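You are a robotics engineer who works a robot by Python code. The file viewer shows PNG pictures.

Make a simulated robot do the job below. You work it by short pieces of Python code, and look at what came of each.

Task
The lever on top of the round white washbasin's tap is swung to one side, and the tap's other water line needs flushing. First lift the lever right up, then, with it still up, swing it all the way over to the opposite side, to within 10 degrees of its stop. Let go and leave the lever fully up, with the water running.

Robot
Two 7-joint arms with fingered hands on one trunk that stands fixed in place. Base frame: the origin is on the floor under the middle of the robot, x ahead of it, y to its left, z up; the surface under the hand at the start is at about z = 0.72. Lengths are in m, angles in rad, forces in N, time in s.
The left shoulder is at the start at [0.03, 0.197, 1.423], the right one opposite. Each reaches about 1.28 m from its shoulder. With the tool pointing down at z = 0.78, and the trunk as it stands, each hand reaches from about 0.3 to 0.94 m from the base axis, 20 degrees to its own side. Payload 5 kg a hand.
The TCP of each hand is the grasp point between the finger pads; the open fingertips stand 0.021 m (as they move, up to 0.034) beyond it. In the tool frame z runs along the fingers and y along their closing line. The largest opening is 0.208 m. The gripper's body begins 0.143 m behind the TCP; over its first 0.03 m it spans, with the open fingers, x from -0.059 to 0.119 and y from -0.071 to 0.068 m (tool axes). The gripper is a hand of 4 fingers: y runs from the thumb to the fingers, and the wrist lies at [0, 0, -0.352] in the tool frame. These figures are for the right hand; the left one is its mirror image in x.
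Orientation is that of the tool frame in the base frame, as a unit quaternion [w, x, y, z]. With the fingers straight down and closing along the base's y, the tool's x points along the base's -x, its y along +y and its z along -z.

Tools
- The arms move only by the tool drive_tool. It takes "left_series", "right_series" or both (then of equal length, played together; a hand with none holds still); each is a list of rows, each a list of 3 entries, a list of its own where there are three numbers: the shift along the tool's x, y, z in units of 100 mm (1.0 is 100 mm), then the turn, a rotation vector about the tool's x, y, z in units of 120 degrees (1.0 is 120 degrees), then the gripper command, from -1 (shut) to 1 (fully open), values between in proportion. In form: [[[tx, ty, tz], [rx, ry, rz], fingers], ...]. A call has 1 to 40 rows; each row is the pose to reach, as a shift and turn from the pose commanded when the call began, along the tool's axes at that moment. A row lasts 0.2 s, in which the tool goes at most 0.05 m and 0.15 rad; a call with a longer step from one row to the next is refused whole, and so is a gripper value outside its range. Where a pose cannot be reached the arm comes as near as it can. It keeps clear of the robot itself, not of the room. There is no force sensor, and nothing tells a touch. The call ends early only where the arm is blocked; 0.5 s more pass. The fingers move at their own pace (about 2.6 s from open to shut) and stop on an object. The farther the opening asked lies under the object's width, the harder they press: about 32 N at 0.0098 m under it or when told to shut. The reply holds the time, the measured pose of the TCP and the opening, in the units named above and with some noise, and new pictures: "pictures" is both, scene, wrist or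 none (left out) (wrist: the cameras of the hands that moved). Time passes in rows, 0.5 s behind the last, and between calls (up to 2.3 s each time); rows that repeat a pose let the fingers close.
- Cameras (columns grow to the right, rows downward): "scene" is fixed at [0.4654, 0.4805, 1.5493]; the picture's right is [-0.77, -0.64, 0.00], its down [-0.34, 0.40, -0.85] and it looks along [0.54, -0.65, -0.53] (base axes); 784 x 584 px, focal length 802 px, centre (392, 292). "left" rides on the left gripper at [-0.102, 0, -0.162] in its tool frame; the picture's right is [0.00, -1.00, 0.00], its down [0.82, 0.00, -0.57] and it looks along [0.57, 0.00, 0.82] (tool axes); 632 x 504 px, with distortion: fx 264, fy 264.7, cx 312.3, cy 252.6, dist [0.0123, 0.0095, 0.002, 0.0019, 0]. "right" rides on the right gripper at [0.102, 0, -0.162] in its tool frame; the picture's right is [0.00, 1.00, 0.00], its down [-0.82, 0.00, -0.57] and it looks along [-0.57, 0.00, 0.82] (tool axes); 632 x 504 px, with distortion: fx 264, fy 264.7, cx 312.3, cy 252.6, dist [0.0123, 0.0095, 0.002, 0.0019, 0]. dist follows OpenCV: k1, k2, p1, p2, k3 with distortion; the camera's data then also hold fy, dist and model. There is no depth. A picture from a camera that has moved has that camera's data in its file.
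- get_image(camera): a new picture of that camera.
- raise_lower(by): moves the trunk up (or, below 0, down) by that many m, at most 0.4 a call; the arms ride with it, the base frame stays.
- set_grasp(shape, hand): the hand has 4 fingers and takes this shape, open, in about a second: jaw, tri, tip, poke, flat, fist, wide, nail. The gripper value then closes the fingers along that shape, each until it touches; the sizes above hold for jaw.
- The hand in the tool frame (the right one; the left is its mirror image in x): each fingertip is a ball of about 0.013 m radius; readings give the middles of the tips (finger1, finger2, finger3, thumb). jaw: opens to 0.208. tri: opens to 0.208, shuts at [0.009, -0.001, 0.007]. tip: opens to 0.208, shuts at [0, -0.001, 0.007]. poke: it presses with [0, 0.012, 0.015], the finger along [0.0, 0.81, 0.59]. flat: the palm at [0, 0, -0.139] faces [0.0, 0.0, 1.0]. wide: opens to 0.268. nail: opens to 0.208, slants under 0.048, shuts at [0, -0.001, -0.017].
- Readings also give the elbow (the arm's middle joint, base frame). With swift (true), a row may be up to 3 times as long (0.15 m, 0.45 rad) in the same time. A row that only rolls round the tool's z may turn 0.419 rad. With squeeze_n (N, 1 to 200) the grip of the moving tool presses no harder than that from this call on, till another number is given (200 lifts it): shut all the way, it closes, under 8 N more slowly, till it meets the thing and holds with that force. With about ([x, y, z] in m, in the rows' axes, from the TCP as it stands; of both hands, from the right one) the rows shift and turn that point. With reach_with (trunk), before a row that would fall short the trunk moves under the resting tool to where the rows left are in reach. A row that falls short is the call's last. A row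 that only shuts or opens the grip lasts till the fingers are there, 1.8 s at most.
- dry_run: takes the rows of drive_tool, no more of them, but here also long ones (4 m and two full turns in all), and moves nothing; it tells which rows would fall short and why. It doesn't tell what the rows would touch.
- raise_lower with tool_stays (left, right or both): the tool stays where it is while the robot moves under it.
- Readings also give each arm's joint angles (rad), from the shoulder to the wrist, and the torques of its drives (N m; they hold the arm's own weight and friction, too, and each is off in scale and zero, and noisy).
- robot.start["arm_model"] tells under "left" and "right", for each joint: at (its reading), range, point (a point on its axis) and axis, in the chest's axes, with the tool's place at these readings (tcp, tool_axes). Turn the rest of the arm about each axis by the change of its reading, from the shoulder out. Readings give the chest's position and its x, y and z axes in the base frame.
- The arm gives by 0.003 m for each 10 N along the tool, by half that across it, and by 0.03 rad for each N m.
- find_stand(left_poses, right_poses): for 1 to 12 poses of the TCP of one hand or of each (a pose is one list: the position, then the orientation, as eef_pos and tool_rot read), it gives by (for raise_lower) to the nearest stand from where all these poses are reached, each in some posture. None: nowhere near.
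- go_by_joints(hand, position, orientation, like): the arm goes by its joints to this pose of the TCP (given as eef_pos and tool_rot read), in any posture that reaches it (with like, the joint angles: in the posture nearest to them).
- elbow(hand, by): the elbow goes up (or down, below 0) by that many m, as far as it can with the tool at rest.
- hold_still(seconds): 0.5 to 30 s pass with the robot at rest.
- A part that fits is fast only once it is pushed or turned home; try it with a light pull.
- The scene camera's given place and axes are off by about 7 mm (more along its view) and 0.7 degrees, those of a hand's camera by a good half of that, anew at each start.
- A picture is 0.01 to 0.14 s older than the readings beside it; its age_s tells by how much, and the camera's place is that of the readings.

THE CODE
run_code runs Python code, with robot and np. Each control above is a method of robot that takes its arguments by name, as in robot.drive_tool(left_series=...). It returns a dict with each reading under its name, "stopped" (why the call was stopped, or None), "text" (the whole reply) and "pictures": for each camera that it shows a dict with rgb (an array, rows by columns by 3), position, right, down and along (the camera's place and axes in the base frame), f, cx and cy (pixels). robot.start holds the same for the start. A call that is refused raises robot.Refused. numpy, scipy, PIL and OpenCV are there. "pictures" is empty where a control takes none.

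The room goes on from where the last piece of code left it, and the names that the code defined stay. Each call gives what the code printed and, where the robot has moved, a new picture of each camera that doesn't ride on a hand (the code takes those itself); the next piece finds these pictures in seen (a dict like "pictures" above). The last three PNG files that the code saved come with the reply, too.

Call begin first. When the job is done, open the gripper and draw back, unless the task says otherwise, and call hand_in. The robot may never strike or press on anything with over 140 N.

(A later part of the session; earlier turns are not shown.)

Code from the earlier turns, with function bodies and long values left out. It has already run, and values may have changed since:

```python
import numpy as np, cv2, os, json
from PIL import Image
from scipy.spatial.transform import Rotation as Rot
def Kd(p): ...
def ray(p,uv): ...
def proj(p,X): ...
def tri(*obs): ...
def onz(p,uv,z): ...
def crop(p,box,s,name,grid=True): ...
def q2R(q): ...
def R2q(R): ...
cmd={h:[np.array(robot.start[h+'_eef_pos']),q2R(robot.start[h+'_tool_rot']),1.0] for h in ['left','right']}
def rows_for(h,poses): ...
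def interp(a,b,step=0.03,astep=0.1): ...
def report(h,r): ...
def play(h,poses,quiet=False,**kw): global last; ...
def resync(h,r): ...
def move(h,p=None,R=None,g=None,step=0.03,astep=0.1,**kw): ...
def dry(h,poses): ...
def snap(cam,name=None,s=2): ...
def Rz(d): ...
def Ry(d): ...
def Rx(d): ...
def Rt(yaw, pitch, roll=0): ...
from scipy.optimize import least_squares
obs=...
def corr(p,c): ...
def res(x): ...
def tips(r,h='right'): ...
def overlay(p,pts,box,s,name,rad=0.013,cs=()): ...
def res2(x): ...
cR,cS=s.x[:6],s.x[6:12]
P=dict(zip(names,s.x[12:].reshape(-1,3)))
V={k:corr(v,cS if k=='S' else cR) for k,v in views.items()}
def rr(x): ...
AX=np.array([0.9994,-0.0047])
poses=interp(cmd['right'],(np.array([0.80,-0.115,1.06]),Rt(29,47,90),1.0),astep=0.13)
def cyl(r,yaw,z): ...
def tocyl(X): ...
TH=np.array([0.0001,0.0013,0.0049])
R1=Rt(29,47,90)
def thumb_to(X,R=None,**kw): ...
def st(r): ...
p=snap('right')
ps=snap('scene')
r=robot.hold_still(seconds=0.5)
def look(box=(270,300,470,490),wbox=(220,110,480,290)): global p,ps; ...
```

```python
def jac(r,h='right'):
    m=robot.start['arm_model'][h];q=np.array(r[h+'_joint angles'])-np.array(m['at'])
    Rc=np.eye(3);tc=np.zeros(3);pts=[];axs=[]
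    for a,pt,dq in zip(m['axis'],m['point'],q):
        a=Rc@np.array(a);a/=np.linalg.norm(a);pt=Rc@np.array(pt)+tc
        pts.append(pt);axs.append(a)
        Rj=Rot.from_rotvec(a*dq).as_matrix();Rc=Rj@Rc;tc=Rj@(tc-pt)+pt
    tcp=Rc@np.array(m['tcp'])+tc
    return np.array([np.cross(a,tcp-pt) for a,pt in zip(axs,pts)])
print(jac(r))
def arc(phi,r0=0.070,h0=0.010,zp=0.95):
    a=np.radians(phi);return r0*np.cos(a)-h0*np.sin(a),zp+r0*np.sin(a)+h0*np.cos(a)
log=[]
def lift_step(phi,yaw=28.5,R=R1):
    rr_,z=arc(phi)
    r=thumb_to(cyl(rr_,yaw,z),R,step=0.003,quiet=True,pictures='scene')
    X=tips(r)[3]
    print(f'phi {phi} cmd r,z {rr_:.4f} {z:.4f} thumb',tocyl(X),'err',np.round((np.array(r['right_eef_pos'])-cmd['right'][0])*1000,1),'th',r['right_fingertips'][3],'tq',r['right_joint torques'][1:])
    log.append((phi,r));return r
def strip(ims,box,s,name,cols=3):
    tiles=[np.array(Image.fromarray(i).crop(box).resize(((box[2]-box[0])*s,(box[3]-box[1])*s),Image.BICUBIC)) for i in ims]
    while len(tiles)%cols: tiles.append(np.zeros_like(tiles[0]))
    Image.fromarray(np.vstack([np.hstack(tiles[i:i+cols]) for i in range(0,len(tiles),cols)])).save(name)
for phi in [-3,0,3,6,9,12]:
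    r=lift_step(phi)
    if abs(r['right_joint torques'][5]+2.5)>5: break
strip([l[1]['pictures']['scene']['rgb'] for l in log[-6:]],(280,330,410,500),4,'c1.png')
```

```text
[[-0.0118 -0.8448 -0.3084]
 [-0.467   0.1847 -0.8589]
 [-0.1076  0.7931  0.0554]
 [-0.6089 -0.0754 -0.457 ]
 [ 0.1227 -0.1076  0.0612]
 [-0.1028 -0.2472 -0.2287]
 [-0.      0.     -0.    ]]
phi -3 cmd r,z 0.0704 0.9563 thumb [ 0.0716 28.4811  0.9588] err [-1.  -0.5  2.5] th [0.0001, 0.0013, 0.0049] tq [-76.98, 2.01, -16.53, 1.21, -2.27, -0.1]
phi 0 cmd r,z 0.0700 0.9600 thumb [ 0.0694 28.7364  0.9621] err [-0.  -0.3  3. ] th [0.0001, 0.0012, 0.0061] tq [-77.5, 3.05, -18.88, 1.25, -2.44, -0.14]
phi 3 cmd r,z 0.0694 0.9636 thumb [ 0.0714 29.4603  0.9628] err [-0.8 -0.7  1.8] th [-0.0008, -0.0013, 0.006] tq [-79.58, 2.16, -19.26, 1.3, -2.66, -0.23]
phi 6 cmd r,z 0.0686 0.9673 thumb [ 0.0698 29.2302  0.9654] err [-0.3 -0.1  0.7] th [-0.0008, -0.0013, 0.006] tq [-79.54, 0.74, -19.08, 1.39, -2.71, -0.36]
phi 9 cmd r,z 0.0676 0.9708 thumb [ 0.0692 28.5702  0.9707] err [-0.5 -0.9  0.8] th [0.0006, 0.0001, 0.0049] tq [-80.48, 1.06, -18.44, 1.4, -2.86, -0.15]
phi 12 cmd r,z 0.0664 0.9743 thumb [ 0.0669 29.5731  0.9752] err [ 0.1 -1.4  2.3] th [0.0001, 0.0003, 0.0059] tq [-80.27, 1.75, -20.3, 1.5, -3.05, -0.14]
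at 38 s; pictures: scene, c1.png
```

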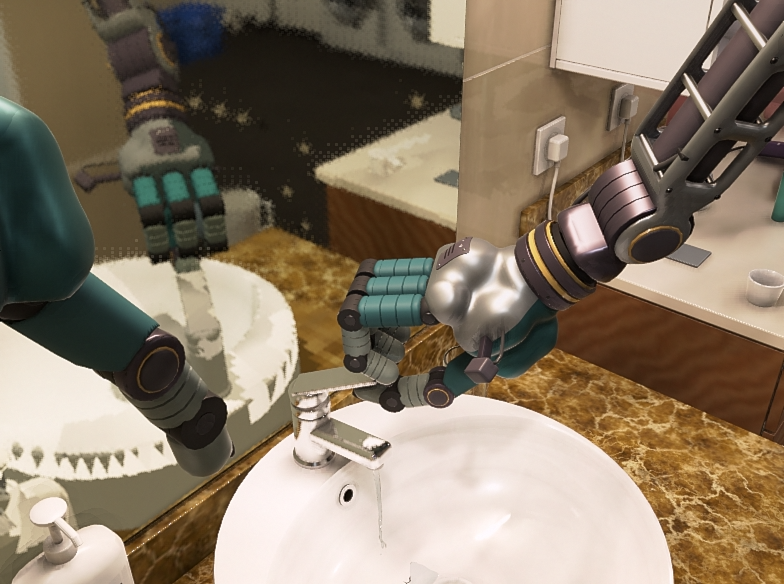

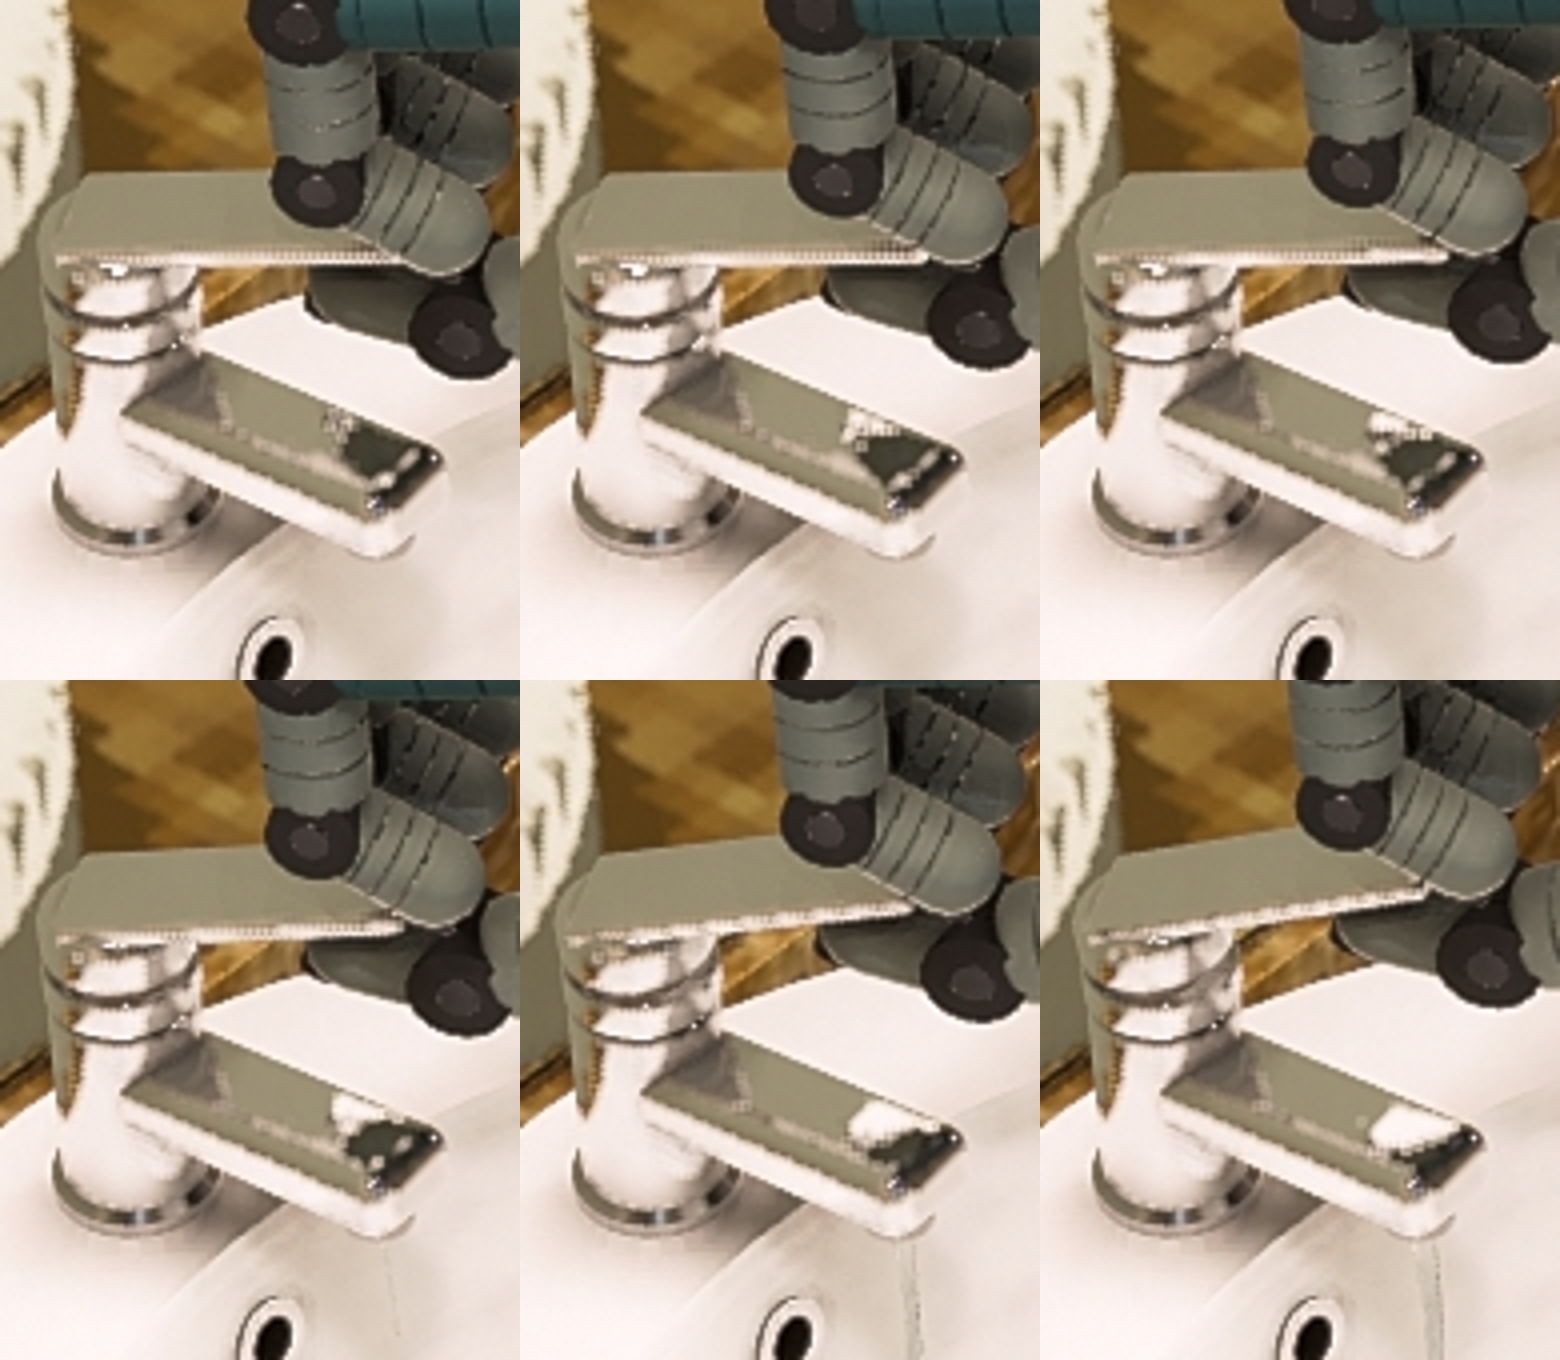

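```python
n0=len(log)
for phi in [15,18,21,24,27,30,33,36,39]:
    r=lift_step(phi)
    if abs(r['right_joint torques'][5]+2.4)>2.0 or r['right_fingertips'][3][1]<-0.008: break
strip([l[1]['pictures']['scene']['rgb'] for l in log[n0:]],(280,310,410,440),4,'c1.png')
```

```text
phi 15 cmd r,z 0.0650 0.9778 thumb [ 0.0659 30.6703  0.9791] err [ 0.4 -2.6  2.7] th [0.0001, 0.0003, 0.0059] tq [-79.81, 2.48, -20.14, 1.54, -2.84, -0.25]
phi 18 cmd r,z 0.0635 0.9811 thumb [ 0.065  29.1858  0.9808] err [-1.  -1.5  1.1] th [0.0001, 0.0003, 0.0059] tq [-79.96, 2.43, -20.54, 1.45, -2.68, -0.15]
phi 21 cmd r,z 0.0618 0.9844 thumb [ 0.062  29.6856  0.9838] err [ 0.3 -1.3  0.8] th [0.0001, 0.0003, 0.0059] tq [-79.0, 3.83, -19.73, 1.42, -2.85, -0.06]
phi 24 cmd r,z 0.0599 0.9876 thumb [ 0.0603 28.5462  0.9878] err [-0.4 -0.3  1.6] th [0.0001, 0.0003, 0.0059] tq [-80.89, 3.63, -19.29, 1.04, -2.91, -0.11]
phi 27 cmd r,z 0.0578 0.9907 thumb [ 0.0582 29.1484  0.9907] err [-0.  -0.8  1.4] th [0.0001, 0.0003, 0.0059] tq [-79.97, 3.09, -19.59, 1.45, -2.88, -0.22]
phi 30 cmd r,z 0.0556 0.9937 thumb [ 0.0551 29.6183  0.9937] err [ 0.9 -0.7  1.4] th [0.0001, 0.0003, 0.0059] tq [-79.22, 3.84, -20.16, 1.25, -2.83, -0.15]
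phi 33 cmd r,z 0.0533 0.9965 thumb [ 0.0547 29.3262  0.9949] err [-0.7 -0.8  2. ] th [-0.0003, -0.0016, 0.0071] tq [-83.18, 4.25, -22.55, 1.7, -3.45, 0.06]
phi 36 cmd r,z 0.0508 0.9992 thumb [ 0.0548 29.617   0.9944] err [-2.9 -2.3 -1.2] th [-0.0003, -0.0016, 0.0071] tq [-88.45, 6.47, -25.88, 2.18, -4.26, -0.23]
phi 39 cmd r,z 0.0481 1.0018 thumb [ 0.0538 30.564   0.9954] err [-3.5 -4.3 -3.2] th [0.0003, -0.0014, 0.0067] tq [-93.02, 6.92, -31.44, 2.69, -5.83, -0.13]
at 52 s; pictures: scene, c1.png
```

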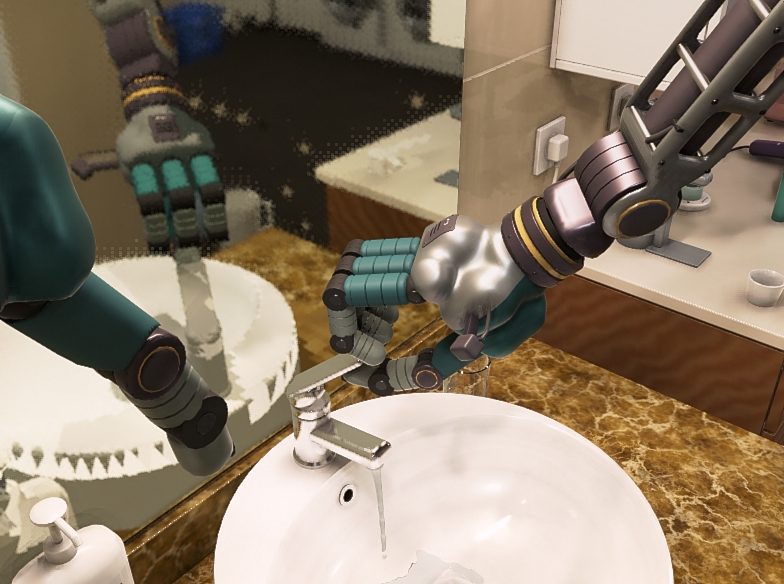

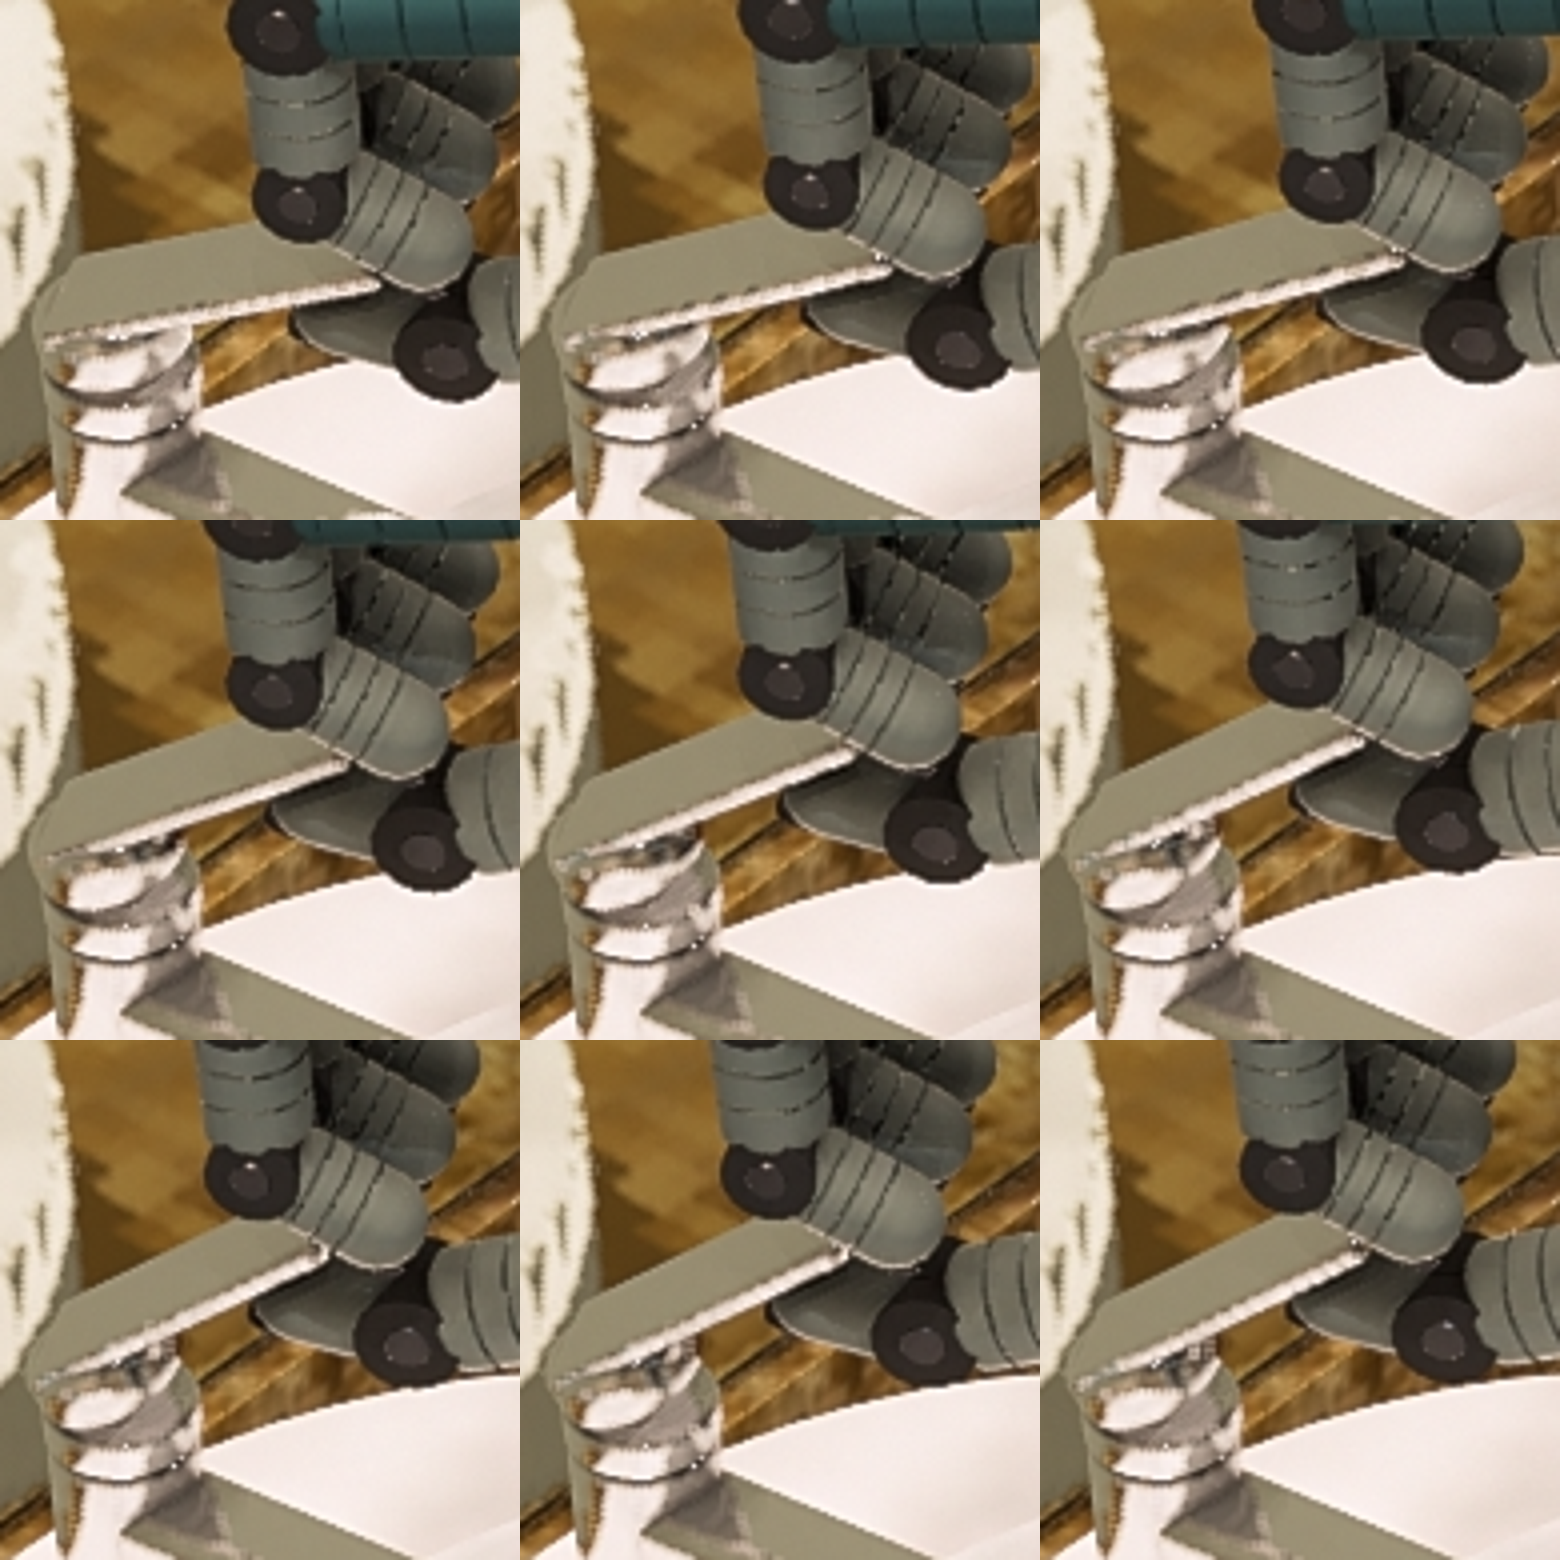

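```python
img_top=log[-2][1]['pictures']['scene']
r=thumb_to(cyl(0.058,28.5,0.990),R1,step=0.006);st(r)
r=thumb_to(cyl(0.13,28.5,0.995),R1,step=0.015);st(r)
look(box=(270,320,420,480))
ps_up=ps;p_up=p
```

```text
right t 56.1 pos [ 0.9448 -0.0359  0.9927] err mm [ 0.2 -1.3  0.3] rot err deg [ 0.08  0.03 -0.03] open 0.0003 stopped None
  thumb cyl [ 0.0568 29.8332  0.9956] tool [0.0, 0.0063, 0.0025] tq [-39.99, -85.05, 5.74, -23.96, 1.39, -3.99, -0.08]
right t 58.0 pos [ 0.8822 -0.0711  0.9986] err mm [ 0.9 -2.1  1.2] rot err deg [ 0.04 -0.24  0.  ] open 0.0003 stopped None
  thumb cyl [ 0.1308 29.246   0.9942] tool [0.0007, -0.0006, 0.0059] tq [-31.85, -72.14, 1.92, -16.74, 1.16, -2.58, -0.08]
at 59 s; pictures: scene, c1.png, c2.png
```

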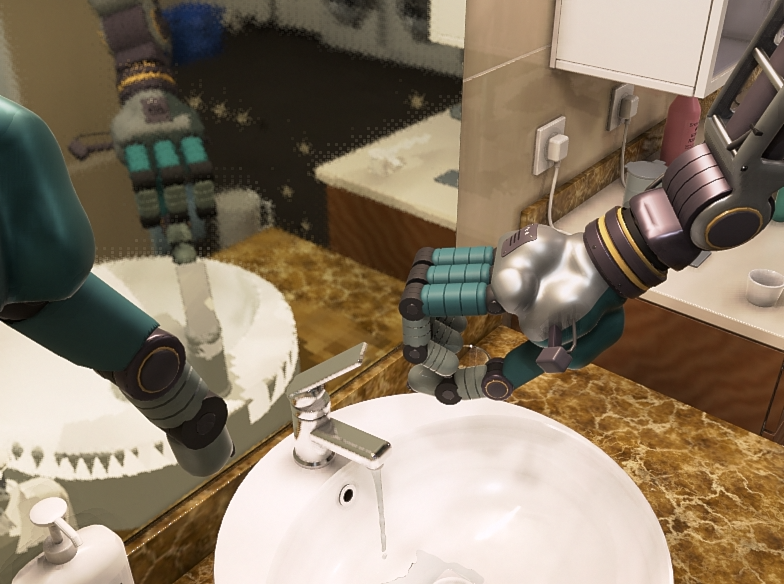

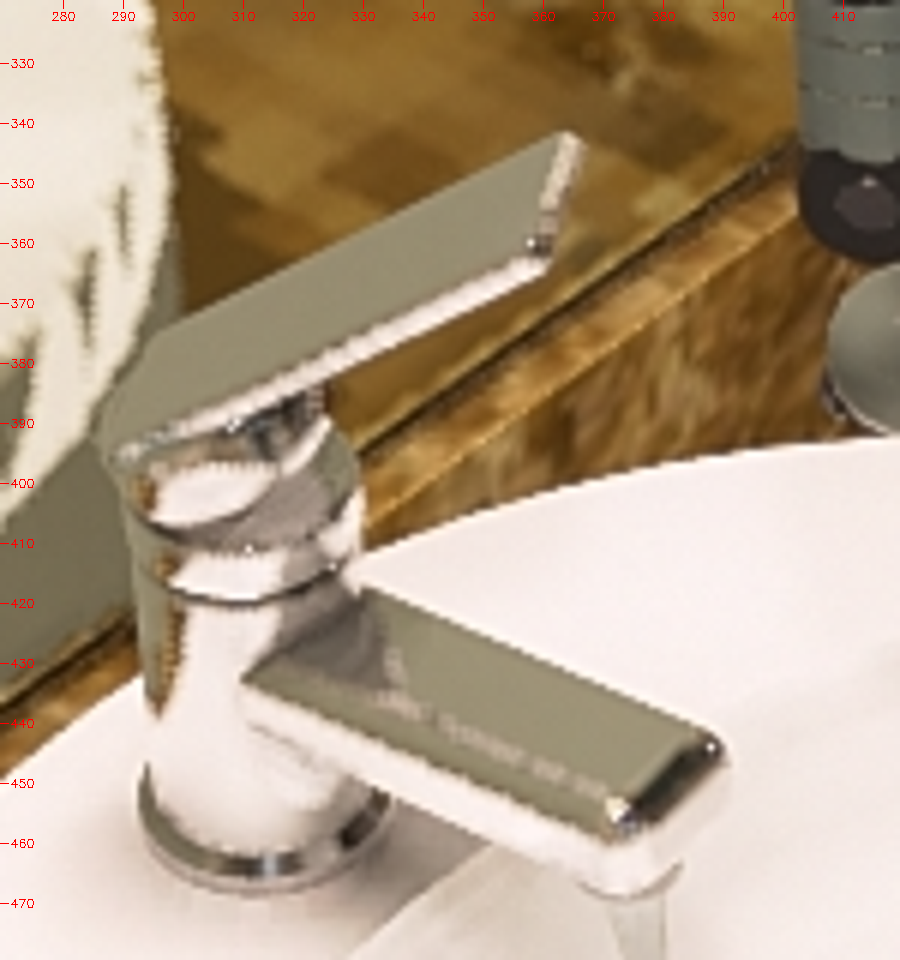

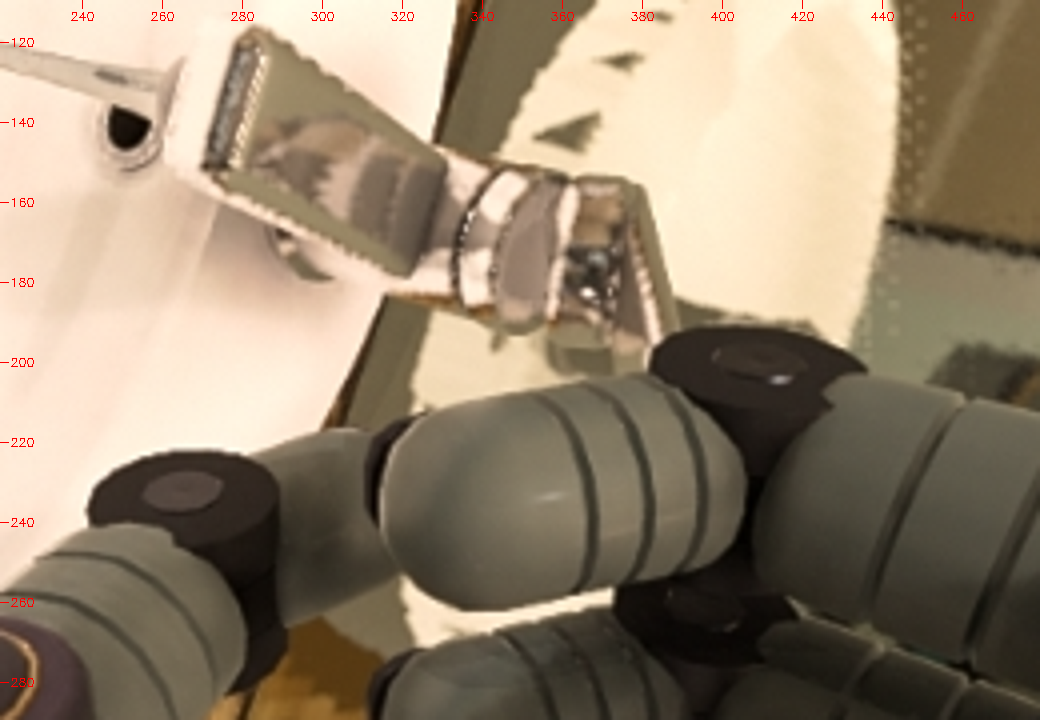

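```python
# lever frame: u radial (outwards), v lateral (+ = robot's right side at yaw 0), z
def to_local(X,yaw):
    a=np.radians(yaw);d=X[:2]-AX
    return np.array([-d[0]*np.cos(a)-d[1]*np.sin(a), d[0]*np.sin(a)-d[1]*np.cos(a), X[2]])
def from_local(L,yaw):
    a=np.radians(yaw);u,v,z=L
    return np.array([AX[0]-u*np.cos(a)+v*np.sin(a),AX[1]-u*np.sin(a)-v*np.cos(a),z])
L0={n:to_local(P[n],29.4) for n in ['tipR','tipL','backR','backL']};print(L0)
def lifted(L,phi,up,zp):
    a=np.radians(phi);u=L[0]-up;h=L[2]-zp
    return np.array([up+u*np.cos(a)-h*np.sin(a),L[1],zp+u*np.sin(a)+h*np.cos(a)])
o={'tipR':(364,341.5),'tipL':(359.3,359.7),'backL':(288.5,395),'backR':(295.5,376.5)}
off={n:np.array(obs[n]['S'])-proj(V['S'],P[n])[0] for n in o}
def rl(x):
    return np.r_[np.concatenate([proj(V['S'],from_local(lifted(L0[n],x[0],x[2],x[3]),x[1]))[0]+off[n]-o[n] for n in o]),(x[1]-29.4)/2]
f=least_squares(rl,[28,29.4,0,0.95],x_scale=[1,1,.001,.001]);print(f.x,f.fun)
PH,YW,UP,ZP=f.x
L1={n:lifted(L0[n],PH,UP,ZP) for n in L0};print(L1)
Vw=corr(p_up,cR)
print({n:proj(Vw,from_local(L1[n],YW))[0] for n in L1})
strip([img_top['rgb'],ps_up['rgb']],(280,330,380,420),7,'c1.png',cols=2)
```

```text
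{'tipR': array([0.0873, 0.0173, 0.9832]), 'tipL': array([ 0.0878, -0.0183,  0.9835]), 'backR': array([-0.0125,  0.0168,  0.9689]), 'backL': array([-0.0129, -0.0185,  0.9676])}
[26.4552 30.4849 -0.008   0.9508] [ 0.2854  0.3119 -0.4148 -0.188   0.0407  1.25    0.1057 -1.4037  0.5425]
{'tipR': array([0.0628, 0.0173, 1.0223]), 'tipL': array([ 0.0632, -0.0183,  1.0228]), 'backR': array([-0.0201,  0.0168,  0.965 ]), 'backL': array([-0.0199, -0.0185,  0.9636])}
{'tipR': array([383.9045, 236.3932]), 'tipL': array([390.586 , 199.1941]), 'backR': array([377.3872, 189.3097]), 'backL': array([380.3391, 158.694 ])}
at 59 s; pictures: c1.png
```

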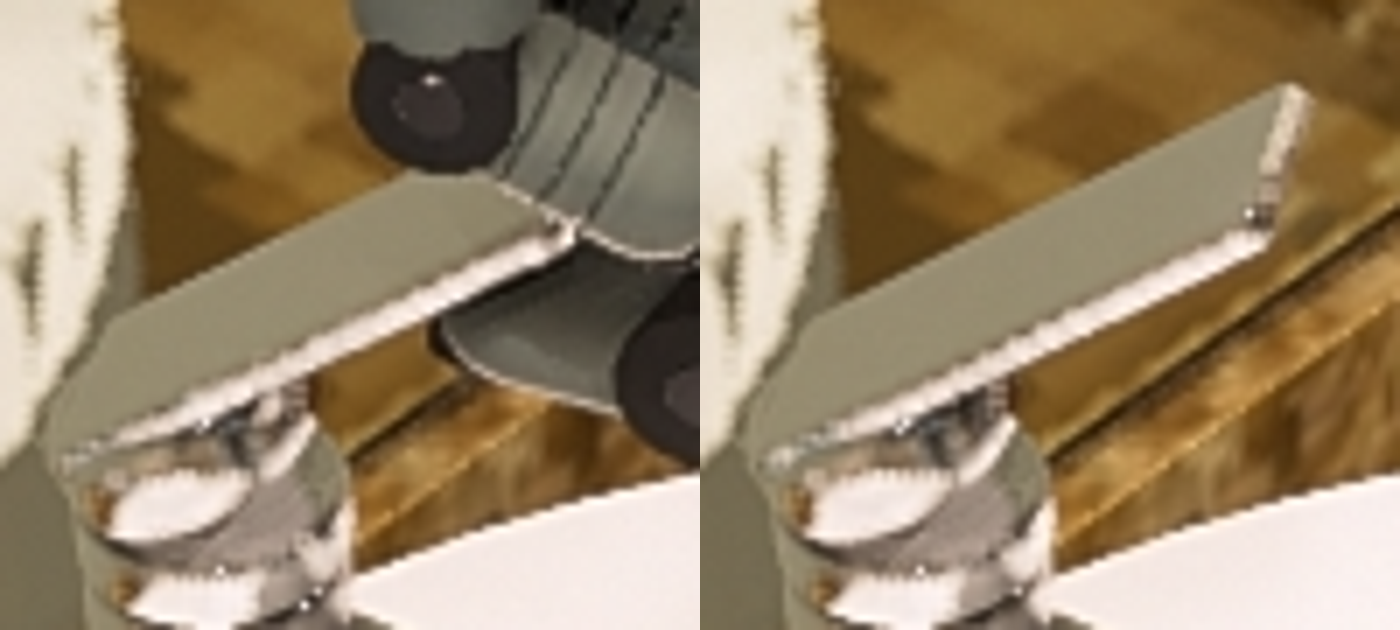

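```python
def hand_yaw(y): return 40+(y-30)*(30/80)
def push_pose(y,u=0.055,v=0.0308,z=1.007):
    R=Rt(hand_yaw(y),47,90);return (from_local([u,v,z],y)-R@TH,R,1.0)
a=push_pose(30,u=0.125,v=0.047);b=push_pose(30,v=0.043)
path=interp(cmd['right'],a,0.02,0.06)+interp(a,b,0.012)
print(dry('right',path+[push_pose(y) for y in range(30,-71,-10)]))
r=play('right',path);st(r)
print(to_local(tips(r)[3],30))
look(box=(270,290,450,480))
```

```text
every row is in reach
right fingertips at the last pose, as now bent (base frame): [[0.919, 0.071, 1.061], [0.92, 0.034, 1.061], [0.922, -0.003, 1.061], [0.951, 0.036, 1.008]]
right t 64.9 pos [ 0.9695 -0.0729  1.0125] err mm [-0.4 -0.5  3.1] rot err deg [-0.23  0.19 -0.03] open 0.0003 stopped None
  thumb cyl [ 0.0707 67.2184  1.008 ] tool [0.0007, -0.0006, 0.0059] tq [-35.28, -81.1, 3.46, -20.33, 2.3, -1.26, -0.31]
[0.0563 0.0428 1.008 ]
at 66 s; pictures: scene, c1.png, c2.png
```

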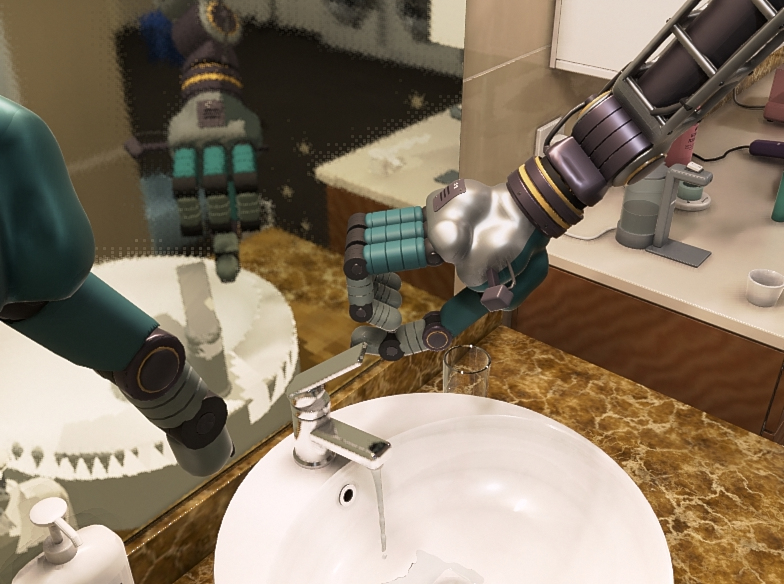

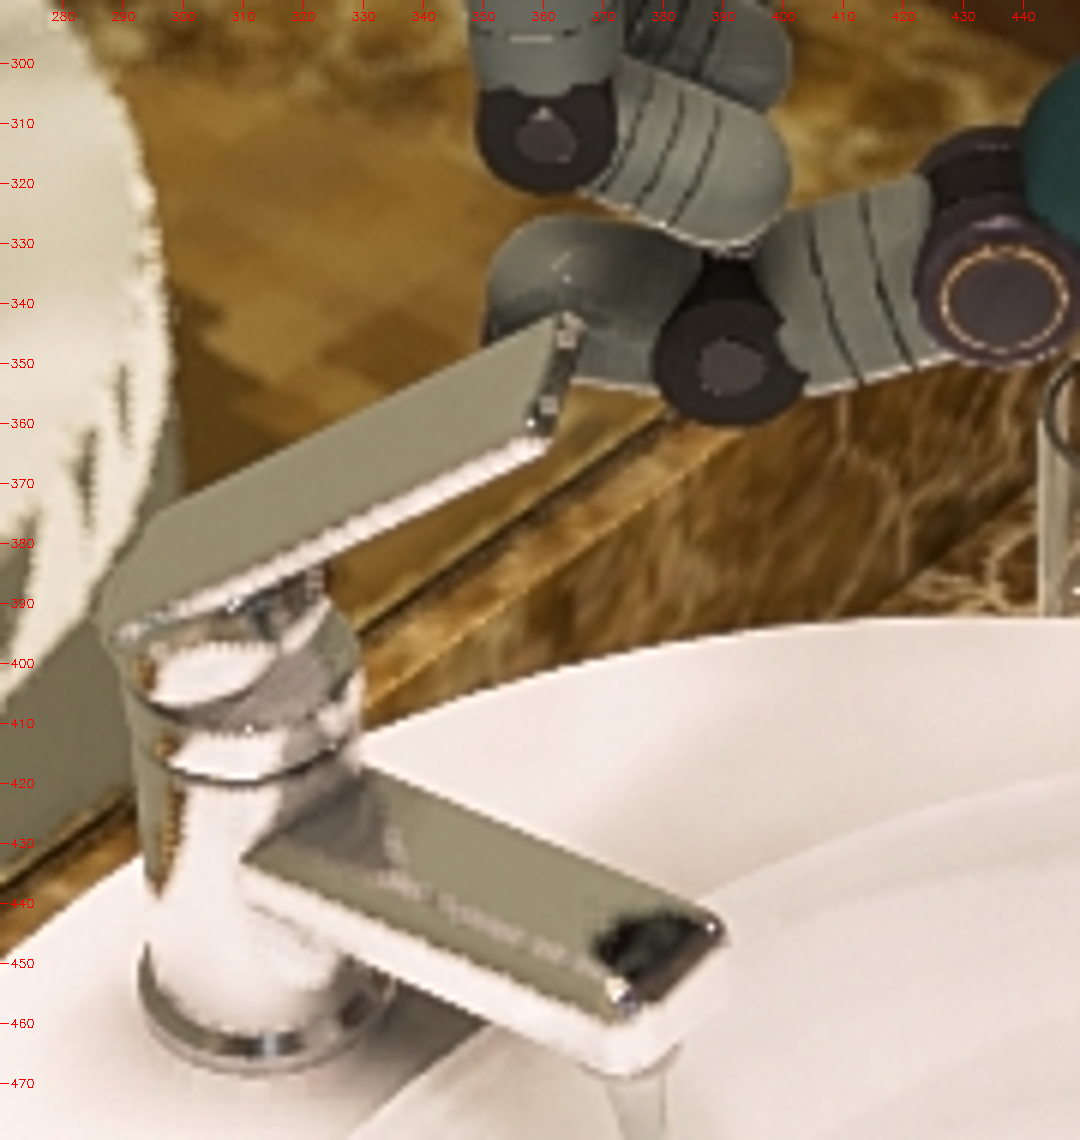

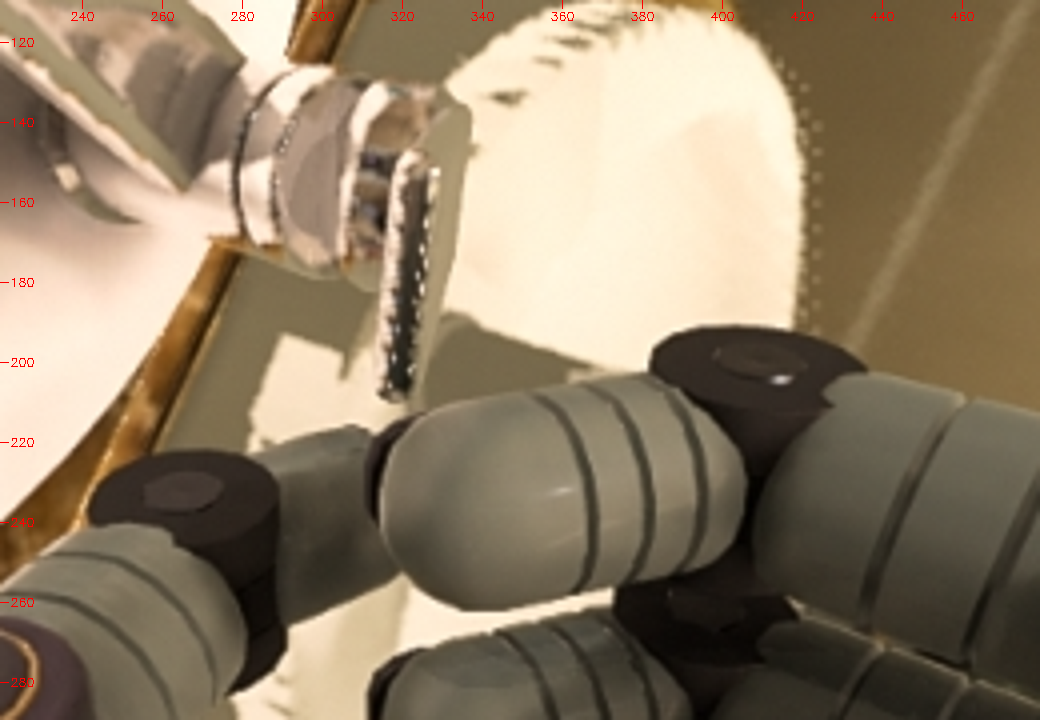

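```python
slog=[]
def swing_to(y,z=1.008,step=0.004,**kw):
    b=push_pose(y,z=z,**kw)
    r=play('right',interp(cmd['right'],b,step,0.03),quiet=True,pictures='both')
    X=tips(r)[3]
    print(f'y {y} thumb local',to_local(X,y),'cyl',tocyl(X),'err',np.round((np.array(r['right_eef_pos'])-cmd['right'][0])*1000,1),'th',r['right_fingertips'][3],'tq',r['right_joint torques'])
    slog.append((y,r));return r
def show(n0):
    strip([l[1]['pictures']['scene']['rgb'] for l in slog[n0:]],(270,320,400,450),4,'c1.png')
    strip([l[1]['pictures']['right']['rgb'] for l in slog[n0:]],(240,120,410,280),3,'c2.png')
for y in [32,26,18]:
    r=swing_to(y)
    if np.linalg.norm(np.array(r['right_eef_pos'])[:2]-cmd['right'][0][:2])>0.005: break
show(0)
```

```text
y 32 thumb local [0.0566 0.0298 1.0086] cyl [ 0.0639 59.7701  1.0086] err [-1.1 -0.   2.7] th [0.0007, -0.0006, 0.0059] tq [-34.77, -81.65, 3.47, -20.66, 1.94, -1.26, -0.1]
y 26 thumb local [0.0573 0.0319 1.0079] cyl [ 0.0656 55.1478  1.0079] err [-0.7 -2.1  2. ] th [0.0007, -0.0006, 0.0059] tq [-36.52, -78.72, 6.49, -20.54, 1.62, -2.06, -0.09]
y 18 thumb local [0.0557 0.0312 1.0074] cyl [ 0.0638 47.2412  1.0074] err [ 0.3 -0.7  1.5] th [0.0007, -0.0006, 0.0059] tq [-36.12, -77.88, 5.34, -20.45, 1.42, -2.26, -0.04]
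at 74 s; pictures: scene, c1.png, c2.png
```

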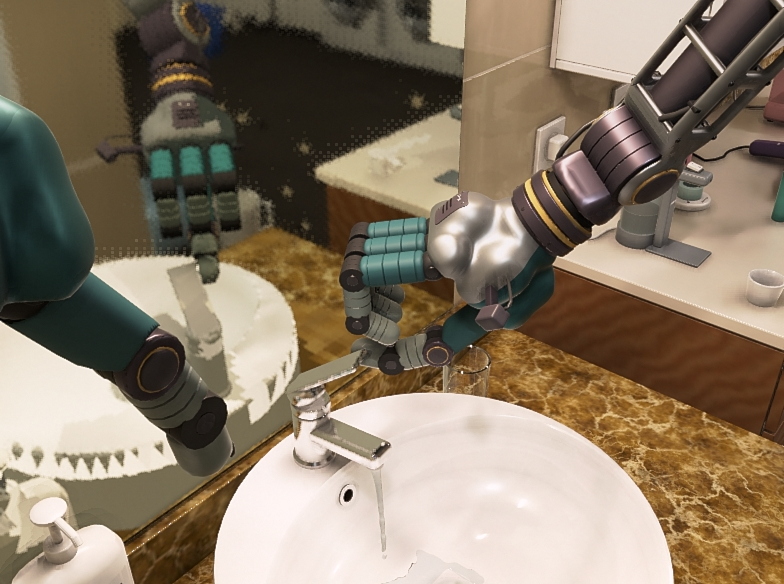

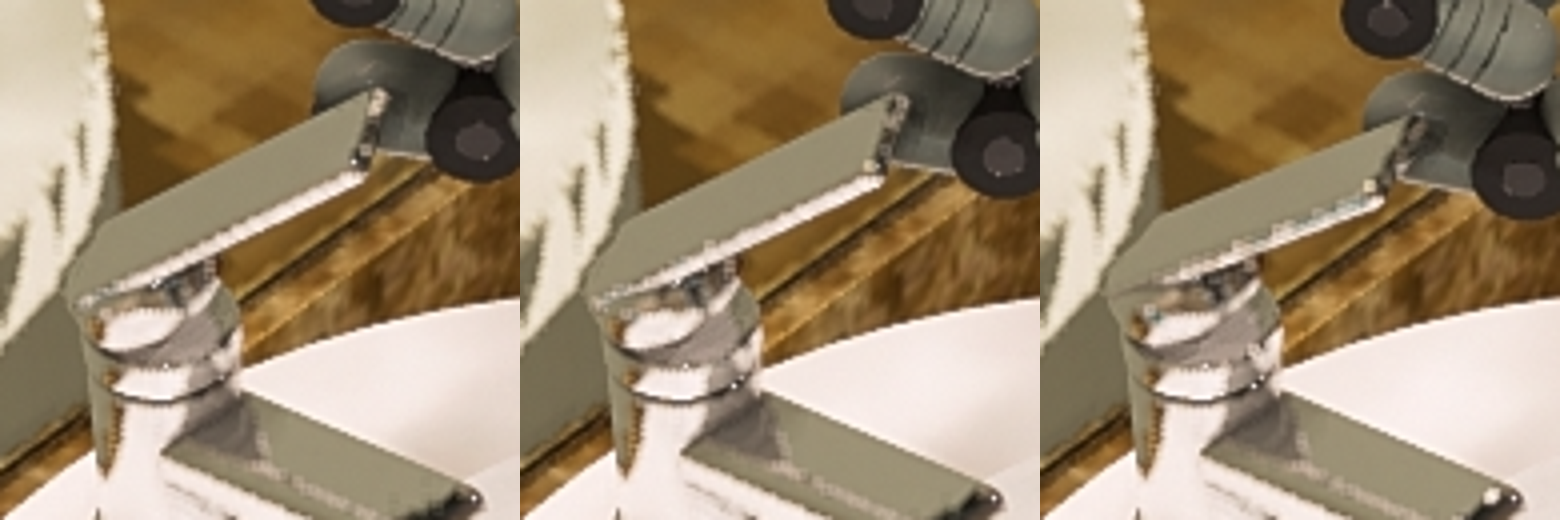

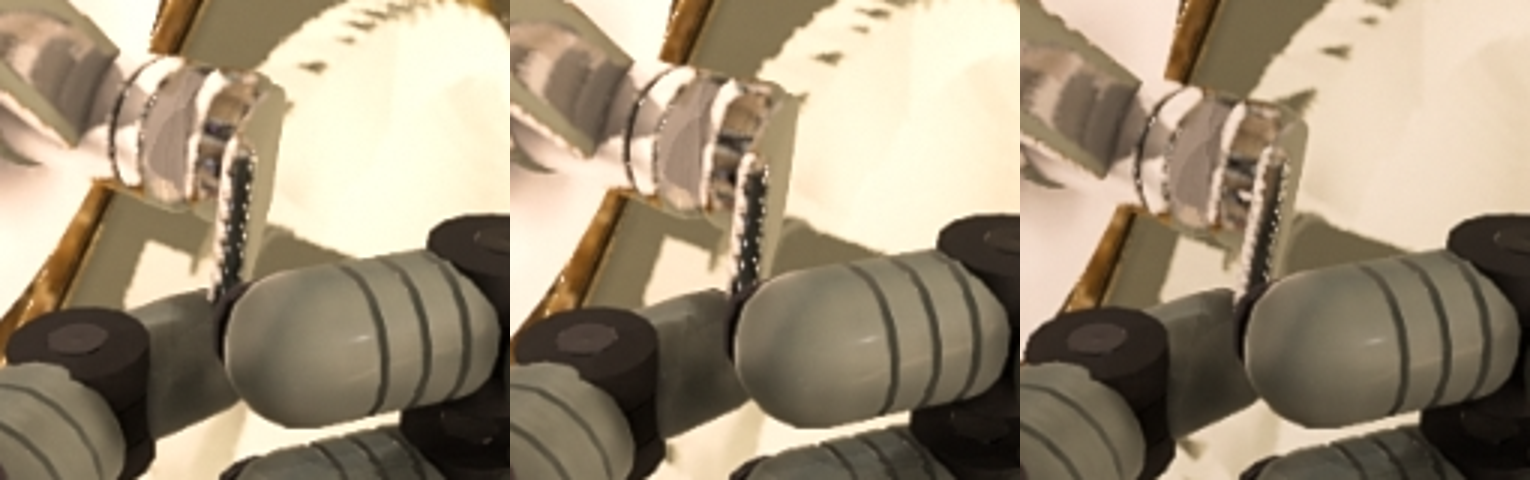

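```python
def outline(pic,c,y,box,s,phi=None):
    q=corr(pic,c)
    a=np.array(Image.fromarray(pic['rgb']).crop(box).resize(((box[2]-box[0])*s,(box[3]-box[1])*s),Image.BICUBIC))
    Ls=L1 if phi is None else {n:lifted(L0[n],phi,UP,ZP) for n in L0}
    uv=proj(q,np.array([from_local(Ls[n],y) for n in ['tipR','tipL','backL','backR']]))
    for u in ((uv-box[:2]+.5)*s).astype(int): cv2.circle(a,tuple(map(int,u)),3,(255,0,0),-1)
    return a
def est_yaw(r): 
    c=tocyl(tips(r)[3]);return c[1]-np.degrees(np.arcsin(0.0305/c[0]))
def show(n0):
    for cam,c,box,s,name in [('scene',cS,(260,320,390,450),4,'c1.png'),('right',cR,(240,120,410,280),3,'c2.png')]:
        t=[outline(l[1]['pictures'][cam],c,est_yaw(l[1]),box,s) for l in slog[n0:]]
        while len(t)%3: t.append(np.zeros_like(t[0]))
        Image.fromarray(np.vstack([np.hstack(t[i:i+3]) for i in range(0,len(t),3)])).save(name)
n0=len(slog)
for y in [8,-2,-12]:
    r=swing_to(y,z=1.0085)
    if np.linalg.norm(np.array(r['right_eef_pos'])[:2]-cmd['right'][0][:2])>0.004: break
show(n0)
```

```text
y 8 thumb local [0.0571 0.0315 1.0095] cyl [ 0.0652 36.8731  1.0095] err [-1.2 -1.2  3.1] th [0.0007, -0.0006, 0.0059] tq [-35.7, -79.18, 4.93, -20.4, 1.15, -2.62, -0.1]
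y -2 thumb local [0.0561 0.0314 1.0084] cyl [ 0.0643 27.2292  1.0084] err [-0.4 -0.9  1.9] th [0.0007, -0.0006, 0.0059] tq [-35.11, -76.97, 2.54, -18.39, 0.93, -2.73, 0.01]
y -12 thumb local [0.0568 0.0309 1.0087] cyl [ 0.0647 16.4991  1.0087] err [-1.1  0.   2.3] th [0.0007, -0.0006, 0.0059] tq [-34.83, -74.25, -0.18, -19.11, 1.39, -2.59, -0.37]
at 82 s; pictures: scene, c1.png, c2.png
```

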